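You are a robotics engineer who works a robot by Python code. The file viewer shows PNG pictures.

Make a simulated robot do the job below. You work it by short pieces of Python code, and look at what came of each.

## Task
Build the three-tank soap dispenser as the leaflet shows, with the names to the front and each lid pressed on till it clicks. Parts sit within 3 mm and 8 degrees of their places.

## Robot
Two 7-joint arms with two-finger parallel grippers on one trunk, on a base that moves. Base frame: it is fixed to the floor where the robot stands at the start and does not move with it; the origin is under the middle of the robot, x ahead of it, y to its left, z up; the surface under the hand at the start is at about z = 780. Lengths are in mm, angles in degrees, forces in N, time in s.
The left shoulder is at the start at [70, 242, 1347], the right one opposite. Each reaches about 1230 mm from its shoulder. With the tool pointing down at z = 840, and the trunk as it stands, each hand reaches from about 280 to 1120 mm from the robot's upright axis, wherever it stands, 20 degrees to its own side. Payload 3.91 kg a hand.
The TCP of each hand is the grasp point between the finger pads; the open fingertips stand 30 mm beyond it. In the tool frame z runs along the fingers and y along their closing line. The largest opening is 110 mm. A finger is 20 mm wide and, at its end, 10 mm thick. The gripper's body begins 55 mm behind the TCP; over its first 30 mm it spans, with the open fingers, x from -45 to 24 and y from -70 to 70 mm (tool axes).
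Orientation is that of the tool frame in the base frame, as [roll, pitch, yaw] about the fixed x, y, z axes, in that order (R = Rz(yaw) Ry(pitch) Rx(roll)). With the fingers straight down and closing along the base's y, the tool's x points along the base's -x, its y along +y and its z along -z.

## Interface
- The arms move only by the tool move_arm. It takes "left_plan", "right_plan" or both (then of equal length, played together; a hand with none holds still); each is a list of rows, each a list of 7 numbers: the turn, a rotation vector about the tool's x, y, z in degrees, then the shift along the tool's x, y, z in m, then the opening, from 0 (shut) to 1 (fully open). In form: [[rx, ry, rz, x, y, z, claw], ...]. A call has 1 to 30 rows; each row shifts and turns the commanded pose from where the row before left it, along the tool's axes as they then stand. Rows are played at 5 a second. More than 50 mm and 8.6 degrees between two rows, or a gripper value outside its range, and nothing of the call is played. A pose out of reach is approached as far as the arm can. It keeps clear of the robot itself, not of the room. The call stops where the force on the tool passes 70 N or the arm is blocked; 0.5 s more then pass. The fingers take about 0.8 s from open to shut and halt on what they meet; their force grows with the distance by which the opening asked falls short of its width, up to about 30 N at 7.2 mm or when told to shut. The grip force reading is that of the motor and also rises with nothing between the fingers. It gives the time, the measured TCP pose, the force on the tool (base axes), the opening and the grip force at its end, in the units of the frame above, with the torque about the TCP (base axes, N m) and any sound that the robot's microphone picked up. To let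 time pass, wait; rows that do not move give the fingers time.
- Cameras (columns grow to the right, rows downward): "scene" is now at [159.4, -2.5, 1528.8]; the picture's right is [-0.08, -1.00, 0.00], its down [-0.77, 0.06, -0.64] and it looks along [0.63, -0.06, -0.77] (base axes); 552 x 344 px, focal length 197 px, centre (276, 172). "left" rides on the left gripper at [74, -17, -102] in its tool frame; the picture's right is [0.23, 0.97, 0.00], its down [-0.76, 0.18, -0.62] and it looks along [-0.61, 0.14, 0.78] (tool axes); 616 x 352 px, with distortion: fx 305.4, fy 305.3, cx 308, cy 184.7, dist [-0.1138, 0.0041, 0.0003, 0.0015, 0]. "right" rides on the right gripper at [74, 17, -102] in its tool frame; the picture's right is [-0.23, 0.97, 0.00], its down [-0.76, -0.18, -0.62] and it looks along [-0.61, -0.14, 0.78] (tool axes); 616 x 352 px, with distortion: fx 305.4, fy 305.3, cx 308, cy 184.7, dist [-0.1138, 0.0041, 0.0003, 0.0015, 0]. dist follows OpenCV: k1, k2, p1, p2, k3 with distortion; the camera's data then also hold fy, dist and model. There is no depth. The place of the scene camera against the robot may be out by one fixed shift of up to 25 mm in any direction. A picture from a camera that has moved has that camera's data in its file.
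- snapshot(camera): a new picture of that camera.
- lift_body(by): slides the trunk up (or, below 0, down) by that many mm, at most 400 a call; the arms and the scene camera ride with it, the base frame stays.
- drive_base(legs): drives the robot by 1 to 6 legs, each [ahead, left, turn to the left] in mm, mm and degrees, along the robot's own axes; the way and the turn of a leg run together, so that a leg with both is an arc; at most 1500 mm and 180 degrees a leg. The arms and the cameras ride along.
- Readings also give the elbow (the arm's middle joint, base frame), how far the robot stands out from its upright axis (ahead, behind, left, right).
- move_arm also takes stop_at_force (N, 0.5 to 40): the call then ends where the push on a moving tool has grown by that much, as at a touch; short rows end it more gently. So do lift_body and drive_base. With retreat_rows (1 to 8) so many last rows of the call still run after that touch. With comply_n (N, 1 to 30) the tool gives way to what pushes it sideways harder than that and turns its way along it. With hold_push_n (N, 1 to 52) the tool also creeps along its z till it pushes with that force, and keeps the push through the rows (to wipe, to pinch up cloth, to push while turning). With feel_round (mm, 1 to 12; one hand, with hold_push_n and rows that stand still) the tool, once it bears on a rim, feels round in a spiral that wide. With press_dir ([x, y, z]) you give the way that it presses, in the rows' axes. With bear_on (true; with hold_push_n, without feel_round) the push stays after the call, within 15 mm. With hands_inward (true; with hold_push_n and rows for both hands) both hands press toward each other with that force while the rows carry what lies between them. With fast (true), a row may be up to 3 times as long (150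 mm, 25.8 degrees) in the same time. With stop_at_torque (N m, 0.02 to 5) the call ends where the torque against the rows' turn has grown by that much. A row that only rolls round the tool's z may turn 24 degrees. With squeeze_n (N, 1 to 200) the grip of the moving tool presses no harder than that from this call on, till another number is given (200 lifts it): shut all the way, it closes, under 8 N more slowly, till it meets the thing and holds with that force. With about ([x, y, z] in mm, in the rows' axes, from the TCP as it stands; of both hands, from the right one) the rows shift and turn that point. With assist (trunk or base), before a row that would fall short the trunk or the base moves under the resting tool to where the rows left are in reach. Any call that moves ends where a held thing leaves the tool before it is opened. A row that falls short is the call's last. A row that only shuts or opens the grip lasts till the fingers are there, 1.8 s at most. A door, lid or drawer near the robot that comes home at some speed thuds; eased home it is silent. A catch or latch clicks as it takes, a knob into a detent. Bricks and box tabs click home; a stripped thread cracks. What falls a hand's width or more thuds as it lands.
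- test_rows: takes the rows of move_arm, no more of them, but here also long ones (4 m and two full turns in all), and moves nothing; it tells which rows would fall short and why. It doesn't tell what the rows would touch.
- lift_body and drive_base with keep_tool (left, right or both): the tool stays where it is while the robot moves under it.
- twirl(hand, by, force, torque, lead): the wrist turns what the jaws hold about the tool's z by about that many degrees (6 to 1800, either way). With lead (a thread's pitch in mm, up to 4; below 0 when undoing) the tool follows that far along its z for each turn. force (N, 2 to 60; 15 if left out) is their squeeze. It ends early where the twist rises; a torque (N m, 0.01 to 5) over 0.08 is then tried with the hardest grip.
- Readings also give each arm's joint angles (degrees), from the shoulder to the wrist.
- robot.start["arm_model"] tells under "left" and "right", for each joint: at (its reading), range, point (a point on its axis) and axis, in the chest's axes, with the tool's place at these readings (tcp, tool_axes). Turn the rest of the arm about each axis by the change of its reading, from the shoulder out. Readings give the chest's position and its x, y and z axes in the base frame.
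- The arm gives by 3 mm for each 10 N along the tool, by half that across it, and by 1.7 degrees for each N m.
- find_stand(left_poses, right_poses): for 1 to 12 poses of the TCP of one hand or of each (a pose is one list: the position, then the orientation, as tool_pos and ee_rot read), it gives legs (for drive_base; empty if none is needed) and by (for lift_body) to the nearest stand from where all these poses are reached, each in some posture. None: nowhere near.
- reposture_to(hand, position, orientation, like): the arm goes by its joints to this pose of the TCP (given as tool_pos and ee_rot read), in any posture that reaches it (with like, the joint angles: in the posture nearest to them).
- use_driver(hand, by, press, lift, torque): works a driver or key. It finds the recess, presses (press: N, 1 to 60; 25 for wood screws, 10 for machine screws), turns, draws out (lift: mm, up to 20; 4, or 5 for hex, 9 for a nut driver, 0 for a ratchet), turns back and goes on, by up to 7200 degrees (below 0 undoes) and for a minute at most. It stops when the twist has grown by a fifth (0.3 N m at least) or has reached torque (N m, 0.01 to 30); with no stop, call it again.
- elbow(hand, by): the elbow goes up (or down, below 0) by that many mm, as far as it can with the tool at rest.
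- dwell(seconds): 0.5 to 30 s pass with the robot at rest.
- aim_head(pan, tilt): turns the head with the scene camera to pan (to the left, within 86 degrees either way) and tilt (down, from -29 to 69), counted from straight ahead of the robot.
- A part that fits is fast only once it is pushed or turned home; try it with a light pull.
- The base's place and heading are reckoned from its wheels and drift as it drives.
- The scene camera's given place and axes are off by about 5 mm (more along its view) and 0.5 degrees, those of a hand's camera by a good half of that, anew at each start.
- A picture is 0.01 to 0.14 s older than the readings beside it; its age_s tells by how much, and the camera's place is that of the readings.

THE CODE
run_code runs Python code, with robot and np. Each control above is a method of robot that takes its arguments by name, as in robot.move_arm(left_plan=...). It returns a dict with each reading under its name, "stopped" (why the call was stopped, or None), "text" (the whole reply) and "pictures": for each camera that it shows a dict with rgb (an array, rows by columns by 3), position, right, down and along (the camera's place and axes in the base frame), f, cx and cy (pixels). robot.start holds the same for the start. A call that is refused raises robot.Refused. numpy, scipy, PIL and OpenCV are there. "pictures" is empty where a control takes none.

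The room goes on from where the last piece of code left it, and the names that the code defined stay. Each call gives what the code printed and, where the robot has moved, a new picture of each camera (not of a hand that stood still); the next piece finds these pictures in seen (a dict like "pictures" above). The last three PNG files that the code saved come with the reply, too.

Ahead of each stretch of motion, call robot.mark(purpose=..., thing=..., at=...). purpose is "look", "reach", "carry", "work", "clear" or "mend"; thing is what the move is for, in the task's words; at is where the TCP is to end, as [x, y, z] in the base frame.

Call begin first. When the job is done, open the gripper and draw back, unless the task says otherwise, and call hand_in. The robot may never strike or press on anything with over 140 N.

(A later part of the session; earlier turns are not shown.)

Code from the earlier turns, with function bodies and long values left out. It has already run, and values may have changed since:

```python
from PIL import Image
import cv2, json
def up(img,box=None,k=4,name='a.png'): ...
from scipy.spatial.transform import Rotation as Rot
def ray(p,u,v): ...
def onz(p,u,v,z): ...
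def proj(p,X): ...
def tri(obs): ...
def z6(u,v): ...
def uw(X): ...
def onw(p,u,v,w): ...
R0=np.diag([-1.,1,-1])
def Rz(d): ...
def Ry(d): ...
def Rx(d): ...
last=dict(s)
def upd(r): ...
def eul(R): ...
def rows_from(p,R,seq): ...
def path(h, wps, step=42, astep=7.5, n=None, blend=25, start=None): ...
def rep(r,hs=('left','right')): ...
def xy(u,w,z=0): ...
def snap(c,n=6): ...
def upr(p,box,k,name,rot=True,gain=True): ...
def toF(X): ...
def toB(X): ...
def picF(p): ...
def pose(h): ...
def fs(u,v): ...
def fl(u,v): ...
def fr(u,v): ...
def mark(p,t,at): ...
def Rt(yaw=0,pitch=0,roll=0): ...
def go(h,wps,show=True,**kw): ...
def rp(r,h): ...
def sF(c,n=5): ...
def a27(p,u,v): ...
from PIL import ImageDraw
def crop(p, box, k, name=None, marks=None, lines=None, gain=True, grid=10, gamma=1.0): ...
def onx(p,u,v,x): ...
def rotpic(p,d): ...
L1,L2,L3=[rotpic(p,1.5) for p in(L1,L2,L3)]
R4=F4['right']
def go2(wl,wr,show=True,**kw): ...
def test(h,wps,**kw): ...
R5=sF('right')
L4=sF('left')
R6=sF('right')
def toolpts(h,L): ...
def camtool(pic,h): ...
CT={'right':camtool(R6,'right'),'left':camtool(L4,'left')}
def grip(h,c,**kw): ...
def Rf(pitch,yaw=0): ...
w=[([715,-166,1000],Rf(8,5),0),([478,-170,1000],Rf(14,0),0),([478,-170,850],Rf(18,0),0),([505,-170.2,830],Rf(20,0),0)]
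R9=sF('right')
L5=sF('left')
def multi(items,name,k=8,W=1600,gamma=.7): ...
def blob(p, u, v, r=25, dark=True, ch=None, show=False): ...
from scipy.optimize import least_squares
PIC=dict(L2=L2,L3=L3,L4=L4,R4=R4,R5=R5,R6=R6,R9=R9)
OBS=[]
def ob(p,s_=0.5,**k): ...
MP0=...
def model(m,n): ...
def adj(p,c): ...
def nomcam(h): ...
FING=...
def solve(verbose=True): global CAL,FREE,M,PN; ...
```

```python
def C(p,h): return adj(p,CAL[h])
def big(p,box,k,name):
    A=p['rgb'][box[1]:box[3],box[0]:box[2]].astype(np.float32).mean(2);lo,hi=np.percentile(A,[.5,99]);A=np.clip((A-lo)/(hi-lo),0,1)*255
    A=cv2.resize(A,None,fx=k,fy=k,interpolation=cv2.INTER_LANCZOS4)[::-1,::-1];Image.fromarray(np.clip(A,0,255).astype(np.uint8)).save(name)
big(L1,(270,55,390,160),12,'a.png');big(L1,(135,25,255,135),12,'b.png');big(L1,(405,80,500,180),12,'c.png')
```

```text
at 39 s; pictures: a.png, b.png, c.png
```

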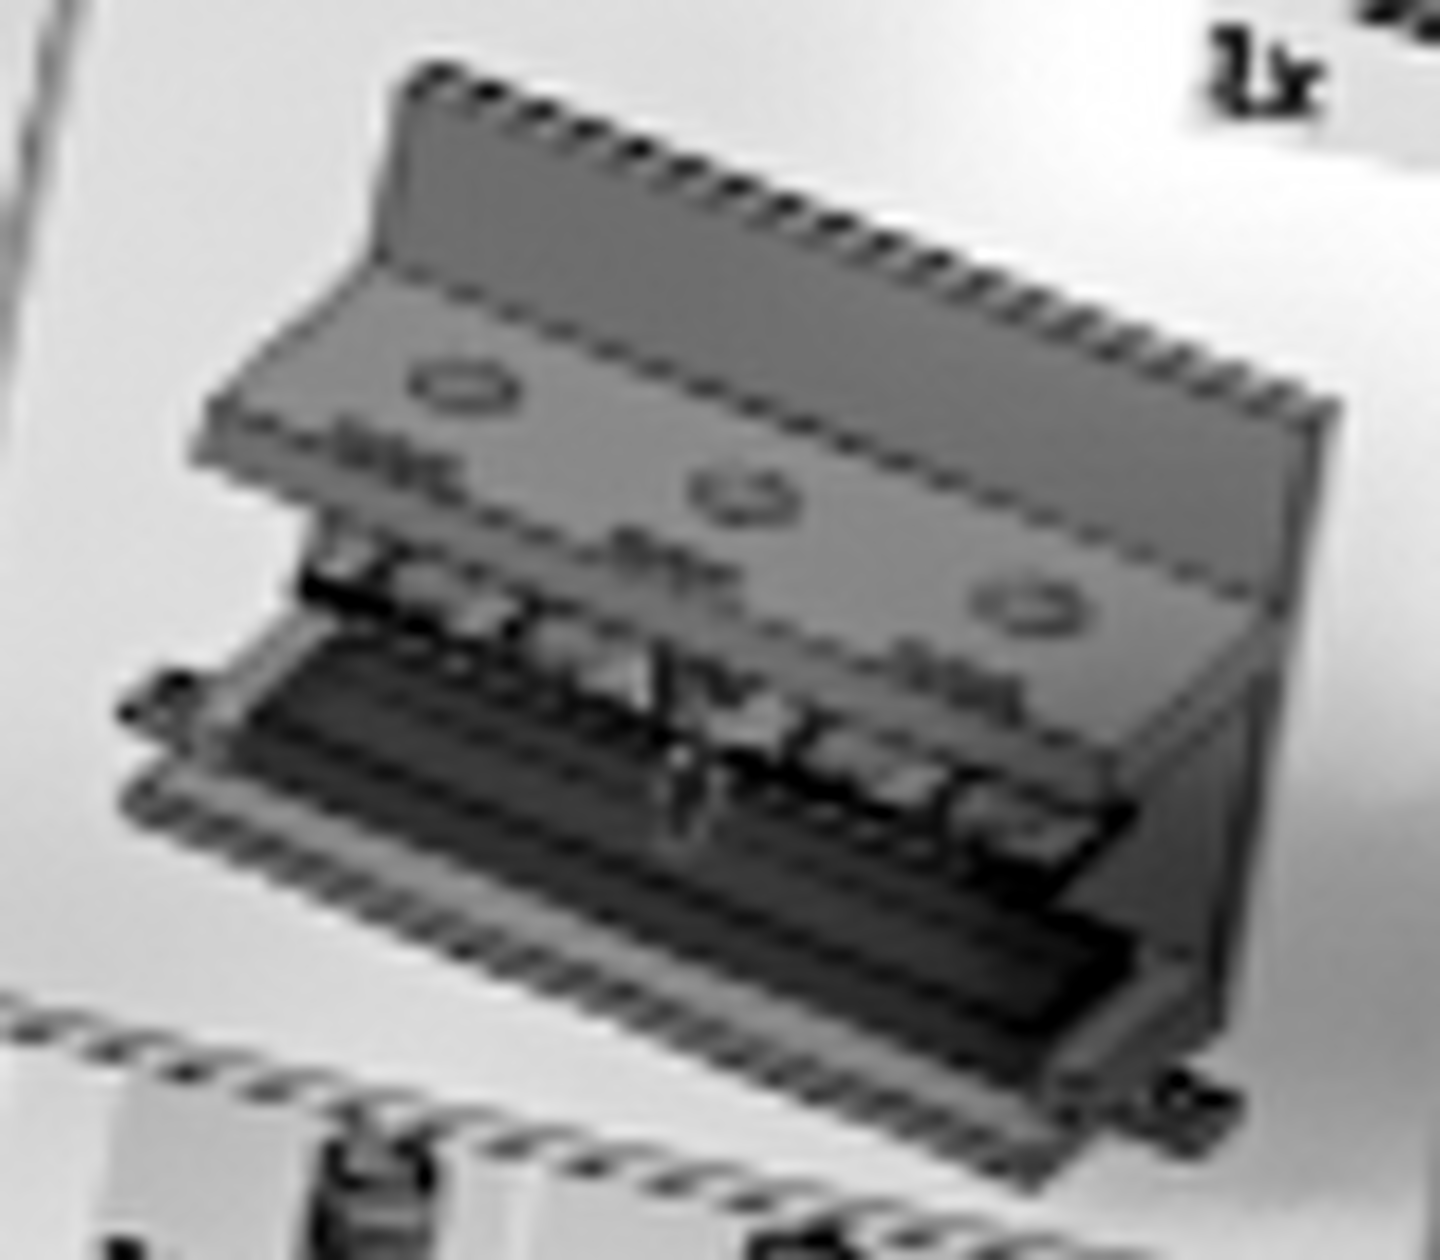

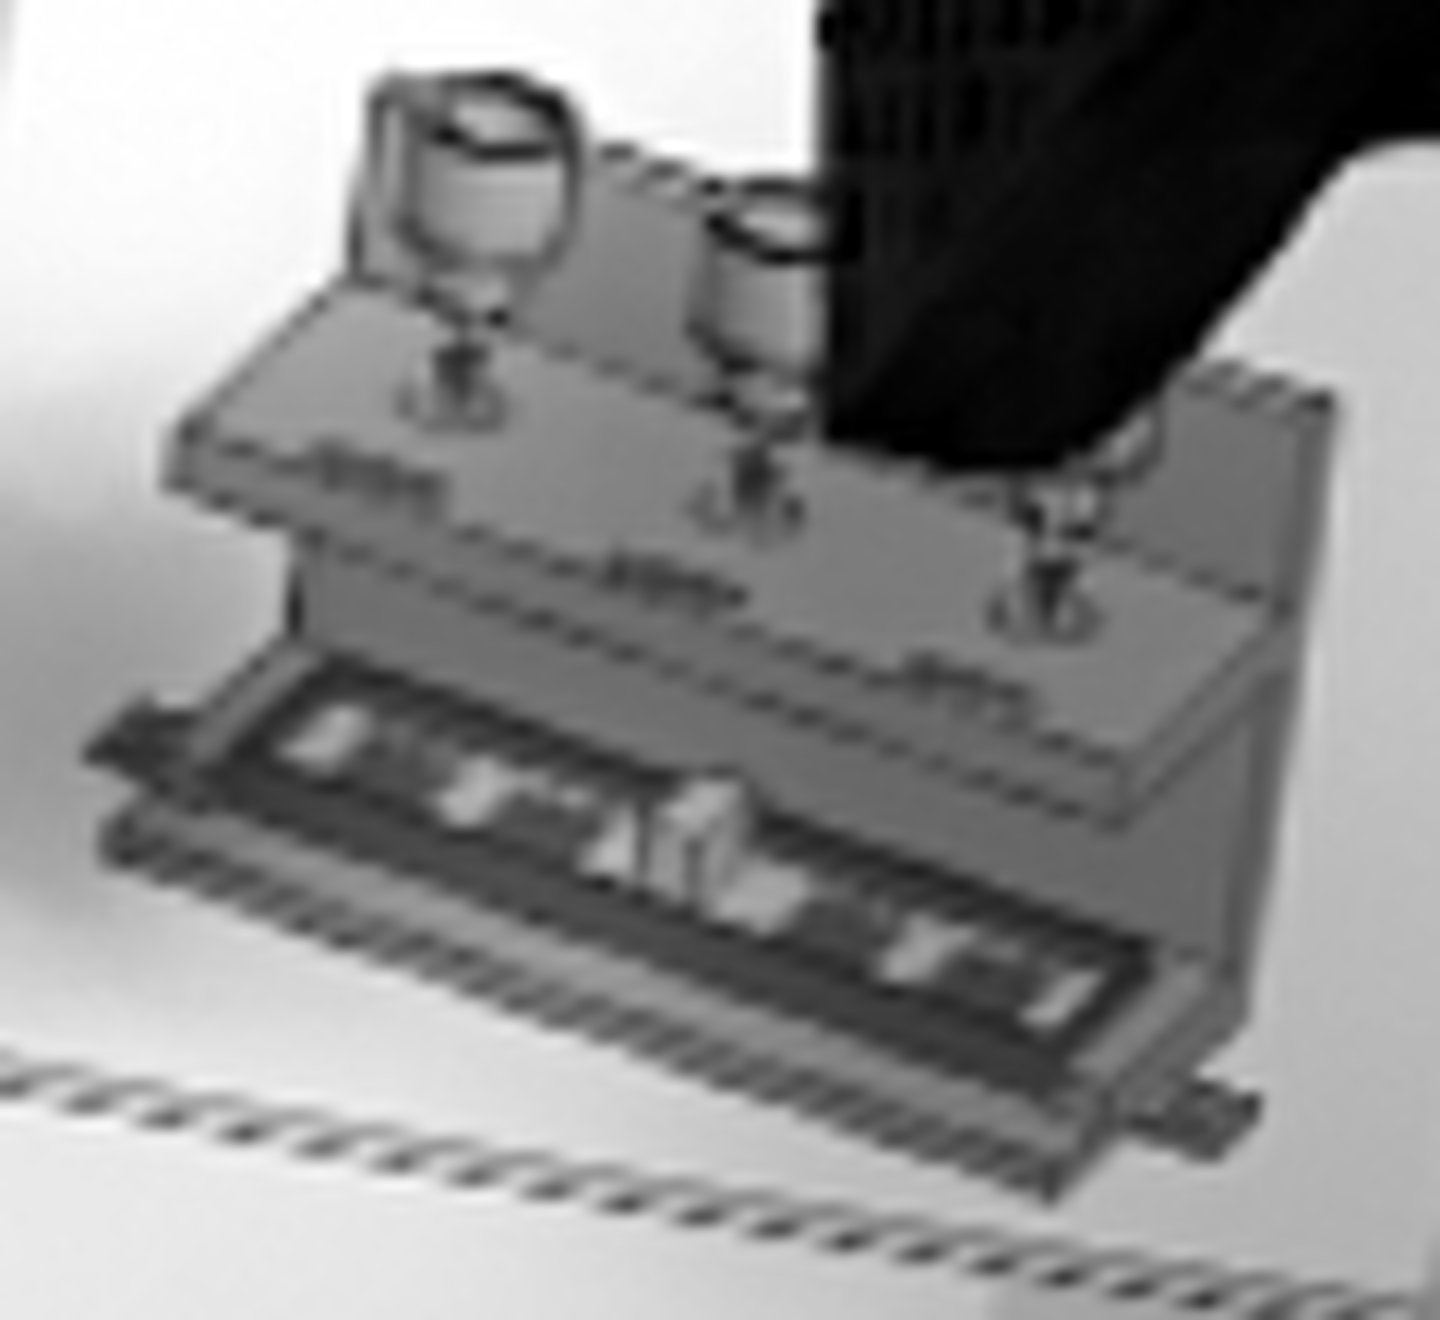

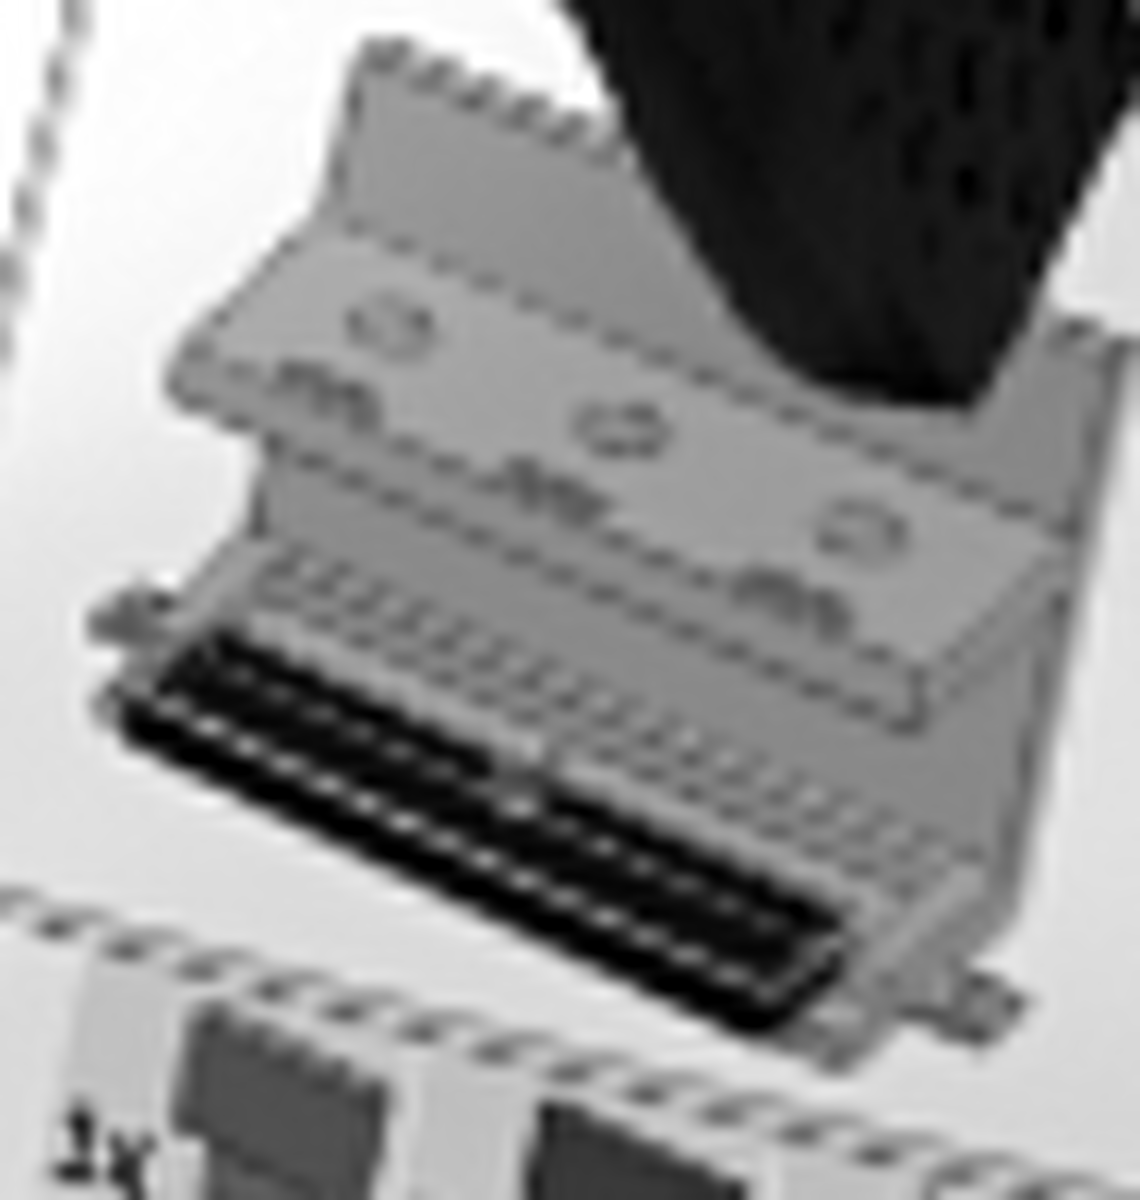

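```python
def dlt(P3,P2):
    P3=np.array(P3,float);P2=np.array(P2,float)
    A=np.c_[P3,np.ones(len(P3))];a=np.linalg.lstsq(A,P2,rcond=None)[0]
    f=lambda x,X:(np.c_[X,np.ones(len(X))]@x[:8].reshape(4,2))/(1+X@x[8:]*1e-4)[:,None]
    sol=least_squares(lambda x:np.r_[(f(x,P3)-P2).ravel(),x[8:]*.3],np.r_[a.ravel(),0,0,0]);print('res',np.round(sol.fun,0))
    return lambda X:f(sol.x,np.atleast_2d(np.array(X,float)))
P3=[(0,75,0),(0,0,0),(0,-75,0),(-52,120,0),(-52,-120,0),(40,120,0),(40,-120,0),(-52,-120,-112),(-52,120,-112),(50,-120,-112),(-41,75,0),(-41,0,0),(-41,-75,0)]
pa=dlt(P3,[(465,387),(744,497),(1030,608),(207,408),(1108,765),(378,260),(1283,612),(1035,1186),(125,813),(1220,1028),(393,462),(675,570),(957,682)])
pb=dlt(P3,[(455,403),(748,508),(1043,615),(178,428),(1122,768),(358,280),(1287,612),(1052,1198),(102,850),(1245,1022),(372,478),(672,583),(965,690)])
for f,box,nm in((pa,(270,55,390,160),'a.png'),(pb,(135,25,255,135),'b.png')):
    big(L1,box,12,nm);im=Image.open(nm).convert('RGB');d=ImageDraw.Draw(im)
    def ln(L,c): d.line([tuple(x) for x in f(L)],fill=c)
    for dx,c in((0,(0,255,0)),(4,(255,0,0))):
        ln([(-26+dx,102,-106),(-26+dx,-102,-106),(-26+dx,-102,-92),(-26+dx,102,-92),(26+dx,102,-92),(26+dx,-102,-92),(-26+dx,-102,-92)],c)
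    for sg in(1,-1): ln([(-30,108*sg,-106),(-30,120*sg,-106),(-30,120*sg,-96),(-30,108*sg,-96),(30,108*sg,-96)],(0,160,255))
    ln([(-52,120,-106),(-52,-120,-106),(-52,-120,-112),(-52,120,-112)],(255,255,0))
    im.crop((50,550,1300,1230)).save(nm)
```

```text
res [ 2.  3.  2.  3.  2.  4.  3.  0.  1.  1. -6.  0. -1.  2. -4.  3.  1.  2.
  3. -6.  1. -6. -3. -4. -1. -3. -0.  0.  0.]
res [-0.  3. -1.  3. -2.  2.  0.  1. -1.  1. -1. -2.  4.  2.  2.  1. -0.  2.
 -1. -3.  4. -4. -3. -3. -1. -3.  0.  0.  0.]
at 39 s; pictures: a.png, b.png
```

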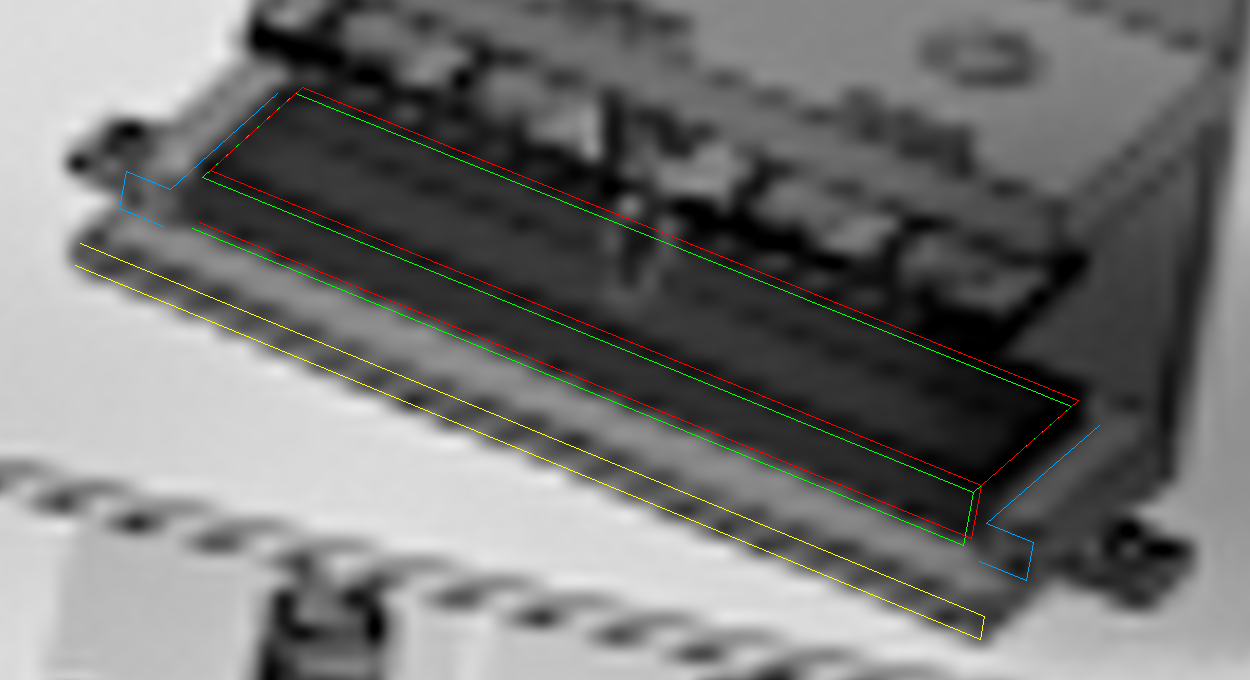

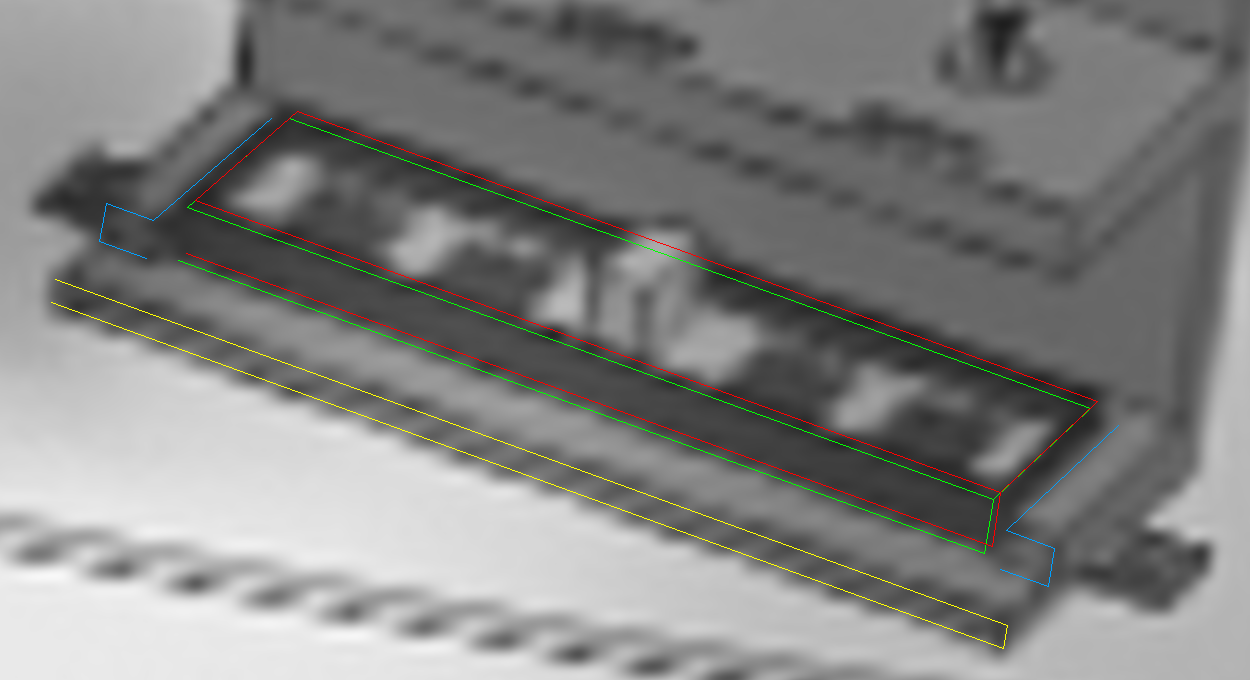

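```python
from scipy.ndimage import map_coordinates
import matplotlib; matplotlib.use('Agg'); import matplotlib.pyplot as plt
```

```text
Traceback (most recent call last):
  File "code27", line 3, in <module>
    import matplotlib; matplotlib.use('Agg'); import matplotlib.pyplot as plt
    ^^^^^^^^^^^^^^^^^
ModuleNotFoundError: No module named 'matplotlib'
at 39 s; pictures: none, as the robot has not moved
```

```python
from scipy.ndimage import map_coordinates
Gy=L1['rgb'].astype(float).mean(2)
for f,box in((pa,(270,55,390,160)),(pb,(135,25,255,135))):
    out=[]
    for x in range(-70,80,2):
        ys=np.r_[np.linspace(-85,-25,40),np.linspace(25,85,40)] if x>-10 else np.linspace(-90,90,80)
        q=f([(x,y,-106) for y in ys]);u=box[2]-q[:,0]/12-.5;v=box[3]-q[:,1]/12-.5
        out.append((x,int(map_coordinates(Gy,[v,u],order=3).mean())))
    print(out)
    a0=f([(0,0,-106),(1,0,-106),(0,1,-106),(0,0,-105)]);A=np.c_[a0[1]-a0[0],a0[2]-a0[0]];print('1mm z =',np.round(np.linalg.solve(A,a0[3]-a0[0]),2).tolist())
multi([(L5,(75,55,120,125)),(L5,(305,70,350,145))],'a.png',k=14,gamma=.6)
```

```text
[(-70, 177), (-68, 166), (-66, 151), (-64, 134), (-62, 120), (-60, 112), (-58, 108), (-56, 107), (-54, 106), (-52, 105), (-50, 105), (-48, 108), (-46, 114), (-44, 122), (-42, 130), (-40, 135), (-38, 137), (-36, 138), (-34, 138), (-32, 136), (-30, 130), (-28, 121), (-26, 110), (-24, 99), (-22, 89), (-20, 84), (-18, 82), (-16, 83), (-14, 84), (-12, 85), (-10, 86), (-8, 85), (-6, 84), (-4, 81), (-2, 78), (0, 75), (2, 74), (4, 75), (6, 78), (8, 81), (10, 85), (12, 88), (14, 89), (16, 89), (18, 89), (20, 89), (22, 89), (24, 88), (26, 86), (28, 84), (30, 82), (32, 79), (34, 78), (36, 78), (38, 79), (40, 81), (42, 83), (44, 83), (46, 82), (48, 79), (50, 75), (52, 72), (54, 71), (56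, 72), (58, 73), (60, 75), (62, 75), (64, 73), (66, 71), (68, 71), (70, 75), (72, 80), (74, 87), (76, 92), (78, 96)]
1mm z = [1.7, 0.63]
[(-70, 163), (-68, 150), (-66, 133), (-64, 117), (-62, 105), (-60, 100), (-58, 99), (-56, 98), (-54, 97), (-52, 96), (-50, 98), (-48, 103), (-46, 110), (-44, 118), (-42, 123), (-40, 126), (-38, 127), (-36, 127), (-34, 125), (-32, 120), (-30, 112), (-28, 102), (-26, 91), (-24, 82), (-22, 77), (-20, 75), (-18, 76), (-16, 77), (-14, 78), (-12, 79), (-10, 78), (-8, 76), (-6, 73), (-4, 70), (-2, 68), (0, 68), (2, 72), (4, 79), (6, 86), (8, 91), (10, 95), (12, 96), (14, 96), (16, 95), (18, 94), (20, 95), (22, 96), (24, 99), (26, 103), (28, 106), (30, 107), (32, 104), (34, 98), (36, 90), (38, 83), (40, 77), (42, 74), (44, 71), (46, 68), (48, 65), (50, 63), (52, 63), (54, 68), (56, 76), (58, 85), (60, 94), (62, 101), (64, 104), (66, 105), (68, 105), (70, 105), (72, 104), (74, 104), (76, 103), (78, 103)]
1mm z = [1.67, 0.65]
at 39 s; pictures: a.png
```

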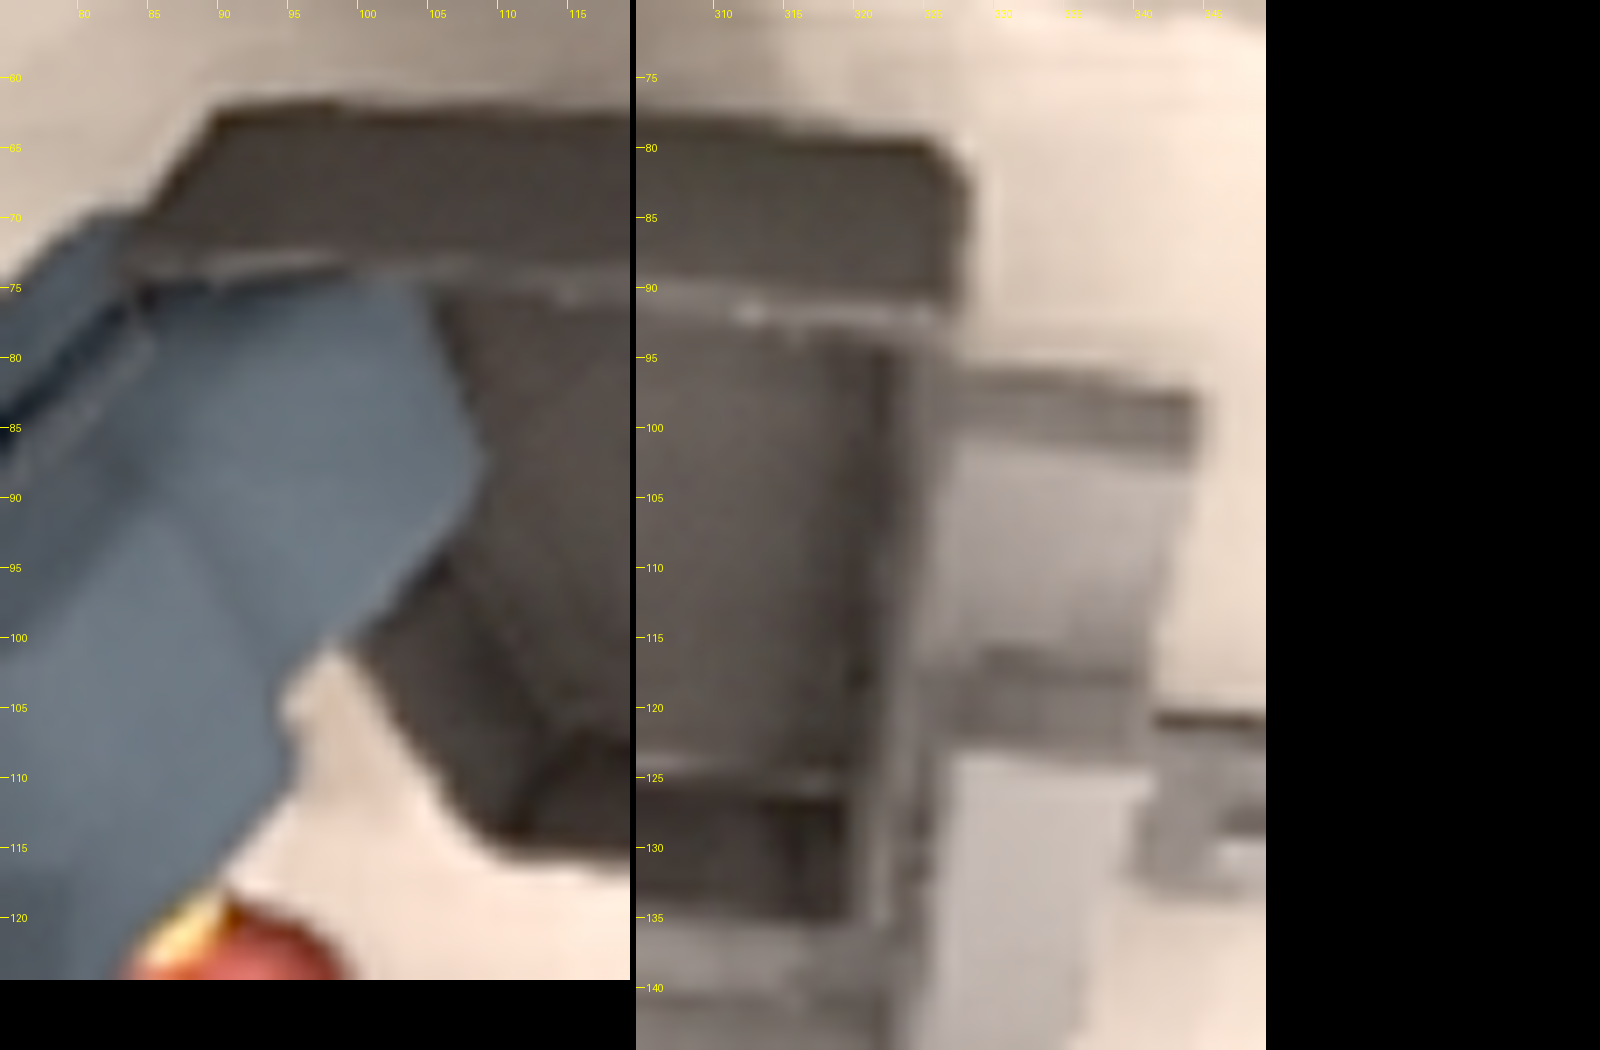

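```python
cL5=C(L5,'left');cR9=C(R9,'right')
def tray_pts(x,names):
    c=x[:3];R=Rot.from_euler('xyz',x[3:6],degrees=True).as_matrix();Lh,Wh,h=x[6:9]
    return np.array([c+R@[Wh*(1 if n[0]=='B' else -1),Lh*(1 if n[1]=='L' else -1),h*(n[2]=='t')] for n in names])
oL={'FRb':(89.7,62),'FLb':(327.3,79.7),'FLt':(327,91.3),'FRt':(82.8,72.5),'BRt':(108.5,115.8),'BLt':(322.8,136)}
oR={'FLt':(25,227),'BRt':(297.5,61.5),'BRb':(292,56)}
def f(x): return np.r_[(proj(cL5,tray_pts(x,list(oL)))-list(oL.values())).ravel()/.5,(proj(cR9,tray_pts(x,list(oR)))-list(oR.values())).ravel()/1.5,(x[6:8]-[102,26])/.7]
sol=least_squares(f,[527,-68,800,0,-12,0,102,26,14]);print(np.round(sol.x,2).tolist(),sol.fun)
print(tray_pts(sol.x,['FRb','FLb','BRb','BLb']))
def D(x,y,z): return np.array([M['x0'],M['y0'],M['z0']])+Rz(M['yaw'])@np.array([x,y,z],float)
print(D(-40,0,-106),D(-52,-102,-106),pose('right')[0])
```

```text
[528.06, -67.3, 796.93, -0.56, -13.29, -0.04, 104.03, 26.37, 13.64] [ 1.1  1.1  1.8  0.   0.1 -0.5 -0.8  0.2  1.3 -0.3 -2.9  0.3  0.8  0.6
 -1.9  0.5  3.1  0.7  2.9  0.5]
[[ 502.1 -171.3  791.8]
 [ 502.7   36.7  789.9]
 [ 553.4 -171.4  804. ]
 [ 554.    36.7  802. ]]
[550.4 -65.7 784. ] [ 537.2 -167.6  784. ] [ 505.8 -170.2  829.2]
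at 39 s; pictures: none, as the robot has not moved
```

```python
LOG=[]
def sF(c,n=5):
    p=picF(snap(c,n))
    if c!='scene':
        p['tp'],p['tR']=pose(c);p['h']=c;p['w']=last[c+'_gripper_width'];LOG.append((c,(p['position']-p['tp'])@p['tR']))
    return p
Rp=Rz(-.4)@Rx(.5)@Rf(19.5)
r=go('right',[([524,-168.9,827],Rp,0),([527,-168.9,821],Rp,0),([527,-168.9,816],Rp,0)],stop_at_force=2,step=5,blend=3)
L6=sF('left');crop(L6,(60,30,380,230),5,'a.png',gamma=.6,grid=20)
```

```text
t=41.0 stop=stopped in row 7 (right hand): the force on the tool changed by as much as was asked; the commanded pose now lies on the row's line, as far along as the tool got right [ 527.5 -168.4  821.4] [ -0.4  20.1 179.6] F [ 0.   0.5 -0.8] T [-0.0, -0.01, 0.0] w 1.9 g 30.1 q [47.0, 50.1, -95.0, 122.0, 24.0, -71.8, -93.7]
  | right joints allow a turn about the tool's z of: [320.0, -110.0]
  | stopped in row 7 (right hand): the force on the tool changed by as much as was asked; the commanded pose now lies on the row's line, as far along as the tool got
at 41 s; pictures: scene, right, a.png
```

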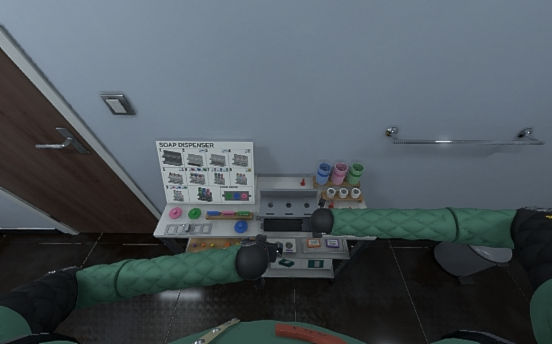

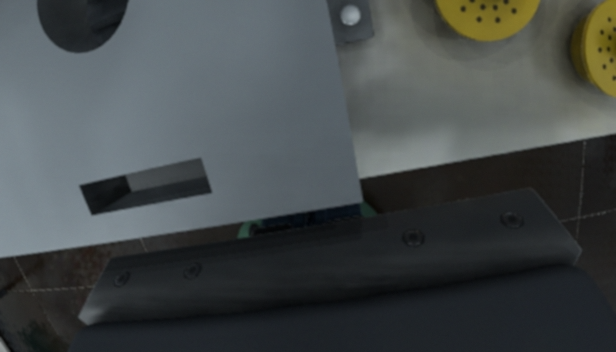

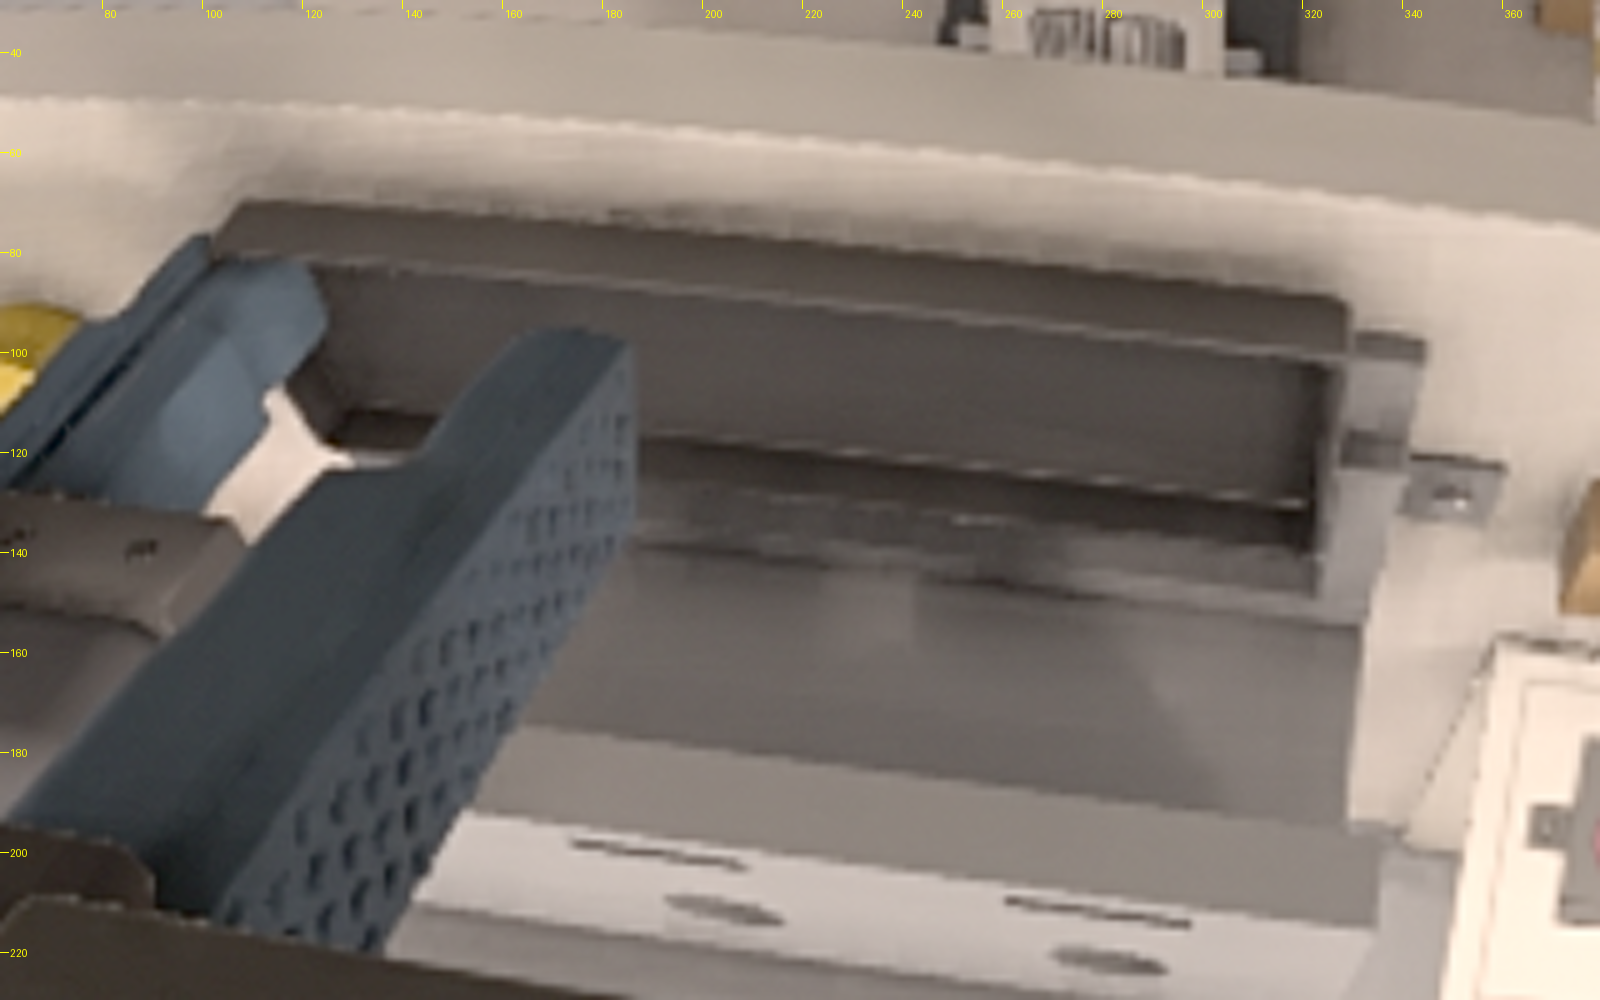

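```python
R10=sF('right')
mark('clear','drip tray',[500,-172,850])
grip('right',.09)
p,R=pose('right')
r=go('right',[(p+[-2,0,26],R,.09),(p+[-30,-5,45],R,.12)],step=12,blend=5)
L7=sF('left');crop(L7,(60,30,380,230),5,'a.png',gamma=.6,grid=20)
```

```text
t=41.8 stop=None right [ 525.8 -167.9  822.2] [ -0.5  20.1 179.5] F [0.1 0.2 0.5] T [0.02, 0.0, 0.02] w 9.7 g 0.0 q [46.9, 50.1, -95.0, 122.0, 24.1, -71.7, -93.7]
  | right joints allow a turn about the tool's z of: [320.0, -110.0]
t=43.9 stop=None right [ 496.9 -172.5  867.5] [ -0.8  19.7 179.4] F [-0.3  0.8 -0.1] T [0.02, -0.01, -0.01] w 13.2 g 0.1 q [47.6, 52.9, -94.5, 128.8, 24.7, -75.4, -92.7]
  | right joints allow a turn about the tool's z of: [330.0, -110.0]
at 44 s; pictures: scene, right, a.png
```

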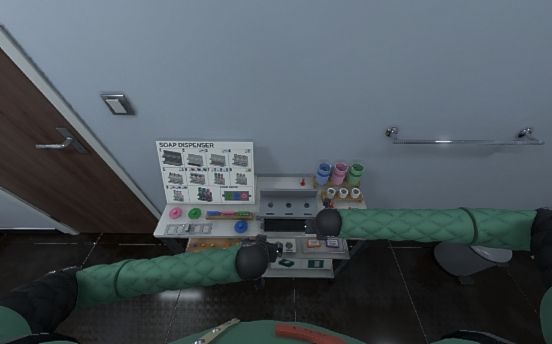

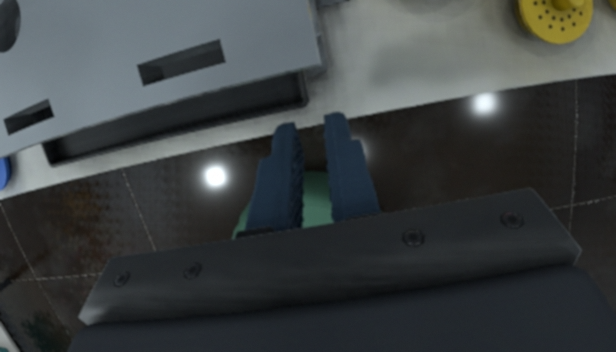

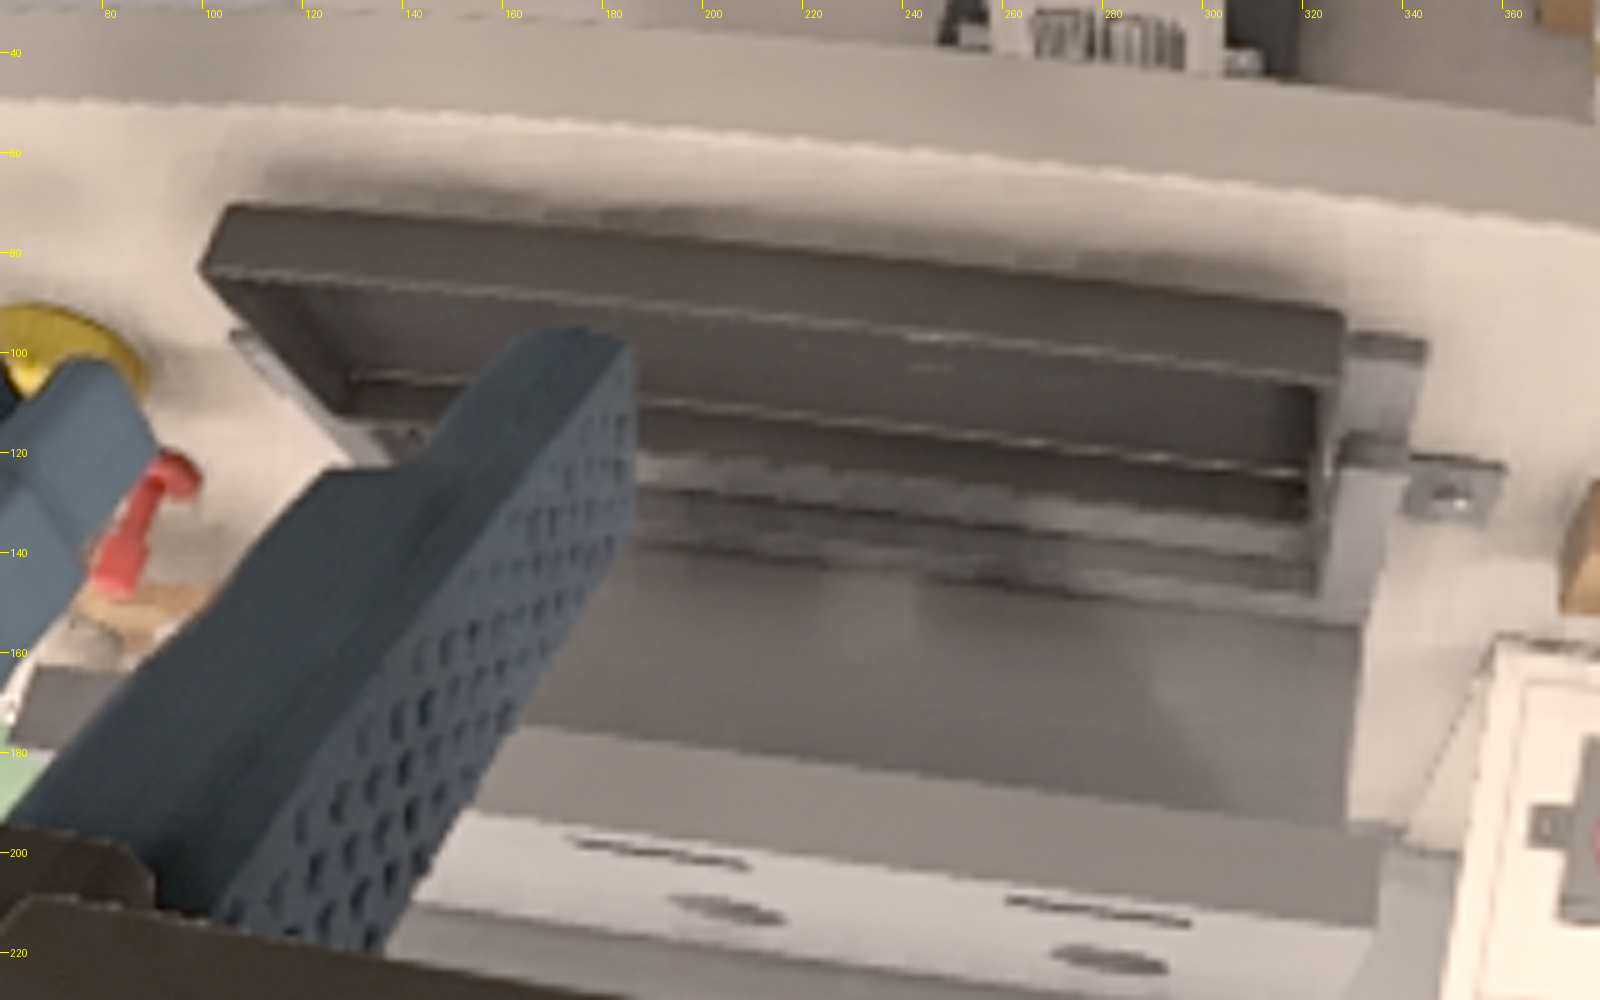

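```python
R11=sF('right')
cR4=C(R4,'right')
for uv in[(293.8,133.5),(251,142.5),(210,151)]: print(onz(cR4,*uv,848))
wr=[([500,-215,965],Rz(140)@Ry(8)@R0,.25),([600,-265,975],Rt(60),.4),([680,-268,935],Rt(0),.45)]
wl=[([440,-20,860],Rt(-5,50),1),([478,-66,820],Rt(-.7,60),1)]
n=max(len(path('left',wl,astep=8.2)),len(path('right',wr,astep=8.2)));print(n)
print(robot.test_rows(left_plan=path('left',wl,n=n),right_plan=path('right',wr,n=n,astep=8.2))['text'])
mark('reach','drip tray',[478,-66,820])
r=go2(wl,wr,astep=8.2)
L8=sF('left');R12=sF('right');crop(L8,(60,30,560,260),3.2,'a.png',gamma=.6,grid=20);crop(R12,(100,0,500,240),4,'b.png',gamma=.8,grid=20)
```

```text
[ 695.3 -274.3  848. ]
[ 695.2 -331.2  848. ]
[ 694.5 -388.8  848. ]
24
every row is in reach
t=49.8 stop=None left [477.9 -65.2 819.3] [  0.3 -59.9  -1.4] F [-0.4 -0.1 -0.2] T [-0.03, 0.01, 0.01] w 109.8 g 0.0 q [19.7, 24.4, -84.1, 113.3, -38.0, -84.6, 85.9]
  | left joints allow a turn about the tool's z of: [320.0, -120.0]
  | right joints allow a turn about the tool's z of: [150.0, -230.0]
t=49.8 stop=None right [ 679.  -269.7  935. ] [-0.3  0.1 -0. ] F [0.8 0.4 0.1] T [-0.02, 0.01, -0.02] w 54.9 g 0.0 q [39.0, 49.1, -56.9, 108.8, 57.4, -91.4, 50.0]
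  | left joints allow a turn about the tool's z of: [320.0, -120.0]
  | right joints allow a turn about the tool's z of: [150.0, -230.0]
at 50 s; pictures: scene, right, left, a.png, b.png
```

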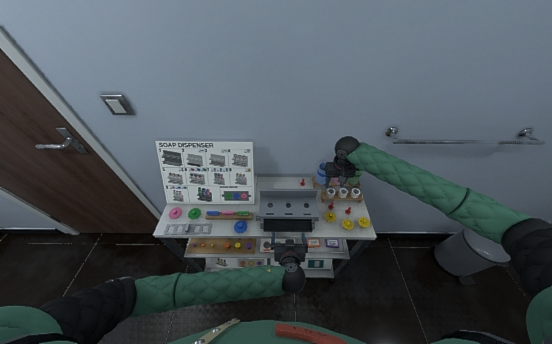

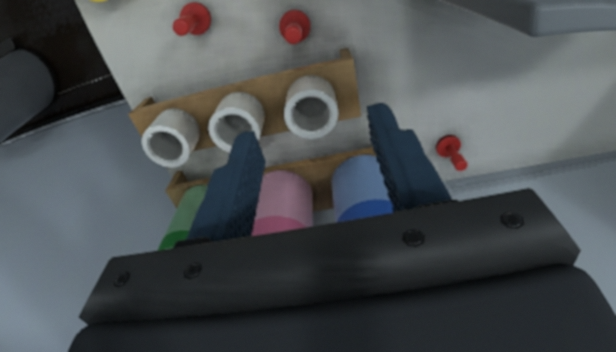

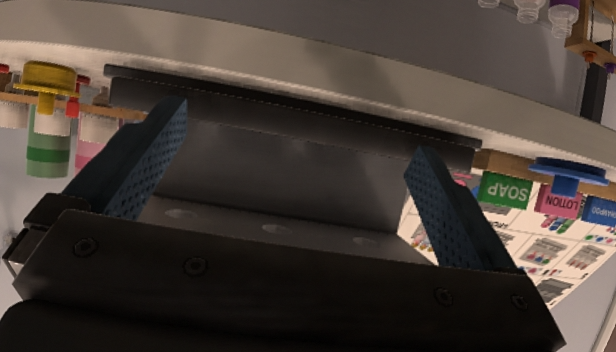

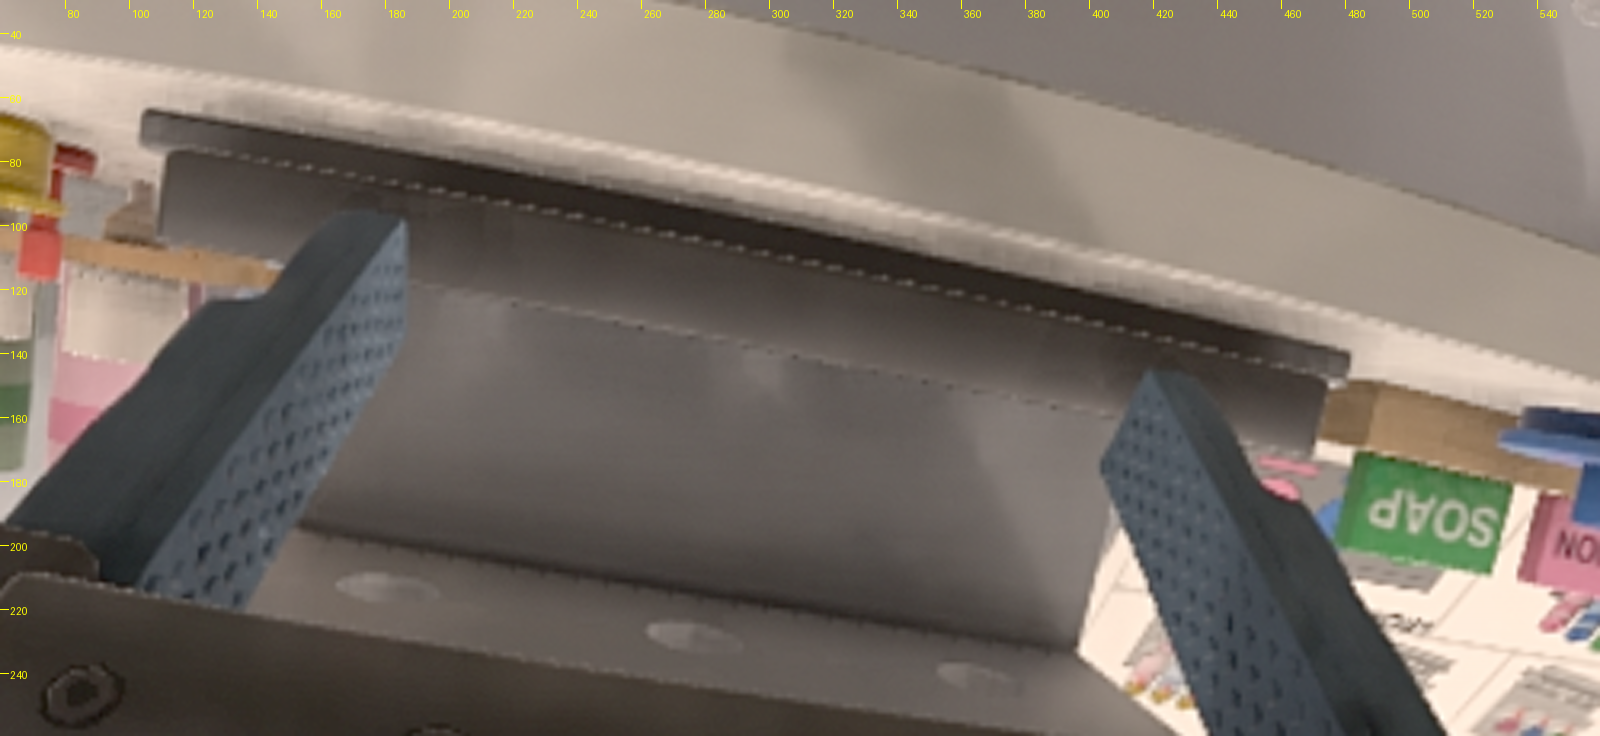

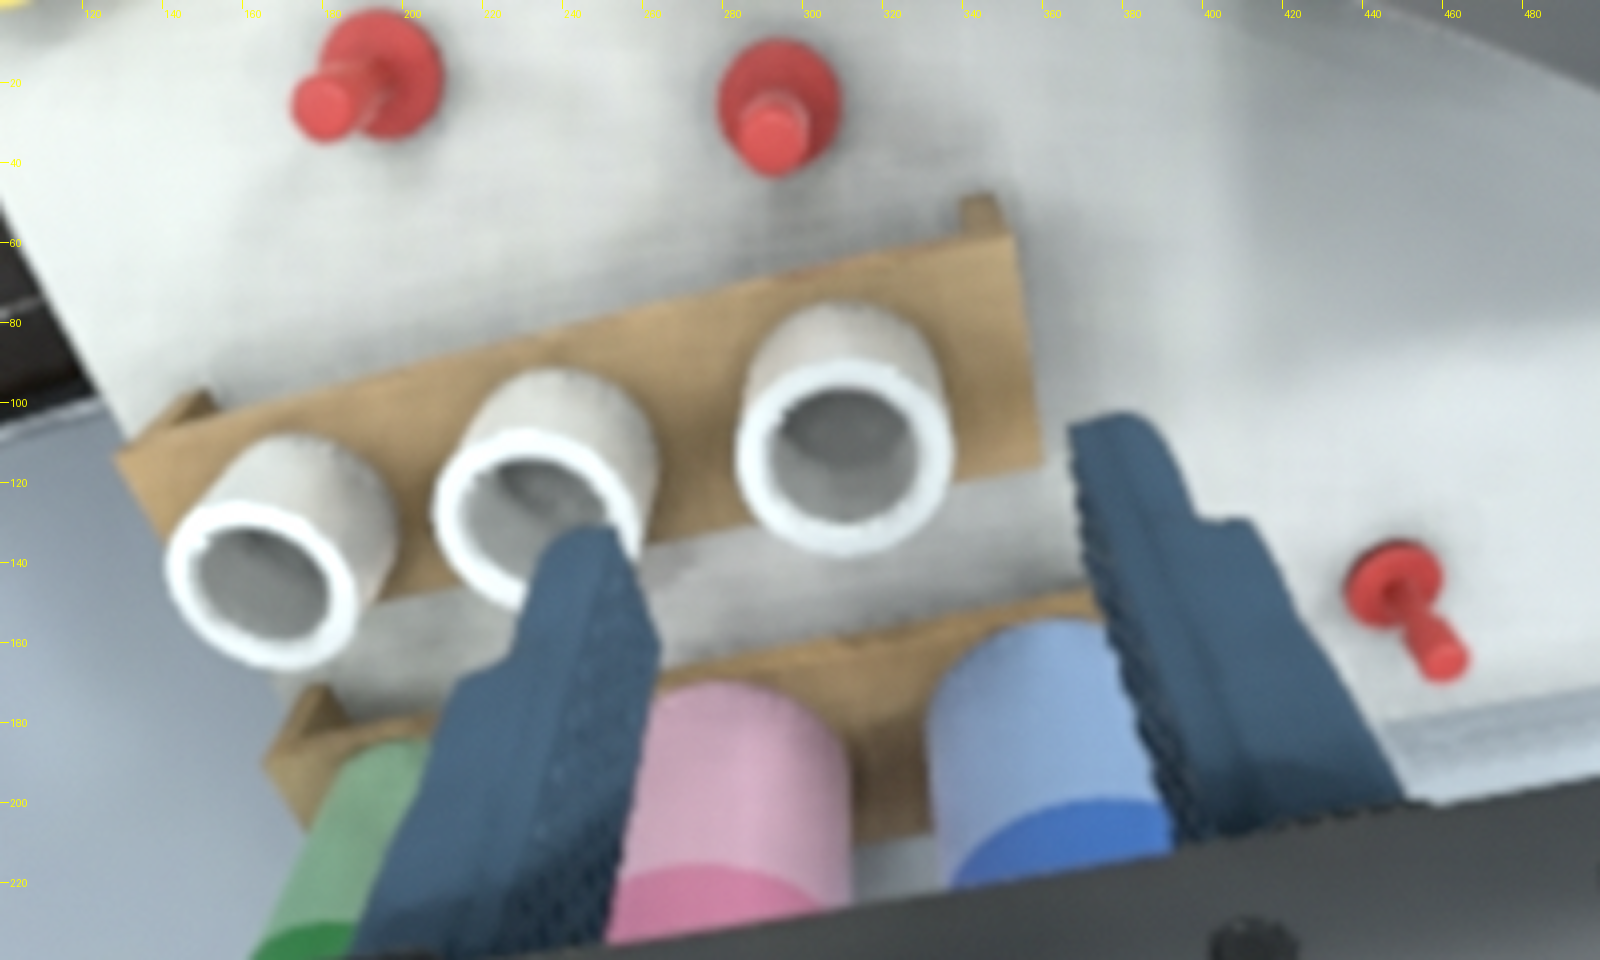

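```python
multi([(L8,(98,58,130,110)),(L8,(455,130,490,180)),(L7,(92,62,125,95)),(L7,(312,85,345,120)),(R11,(290,62,332,115)),(R11,(0,95,70,170))],'a.png',k=10,gamma=.55)
multi([(R11,(130,32,235,92)),(R10,(72,150,220,222)),(R10,(330,0,380,50)),(R10,(345,185,375,215)),(R10,(30,0,135,60))],'b.png',k=7,gamma=.7)
```

```text
at 50 s; pictures: a.png, b.png
```

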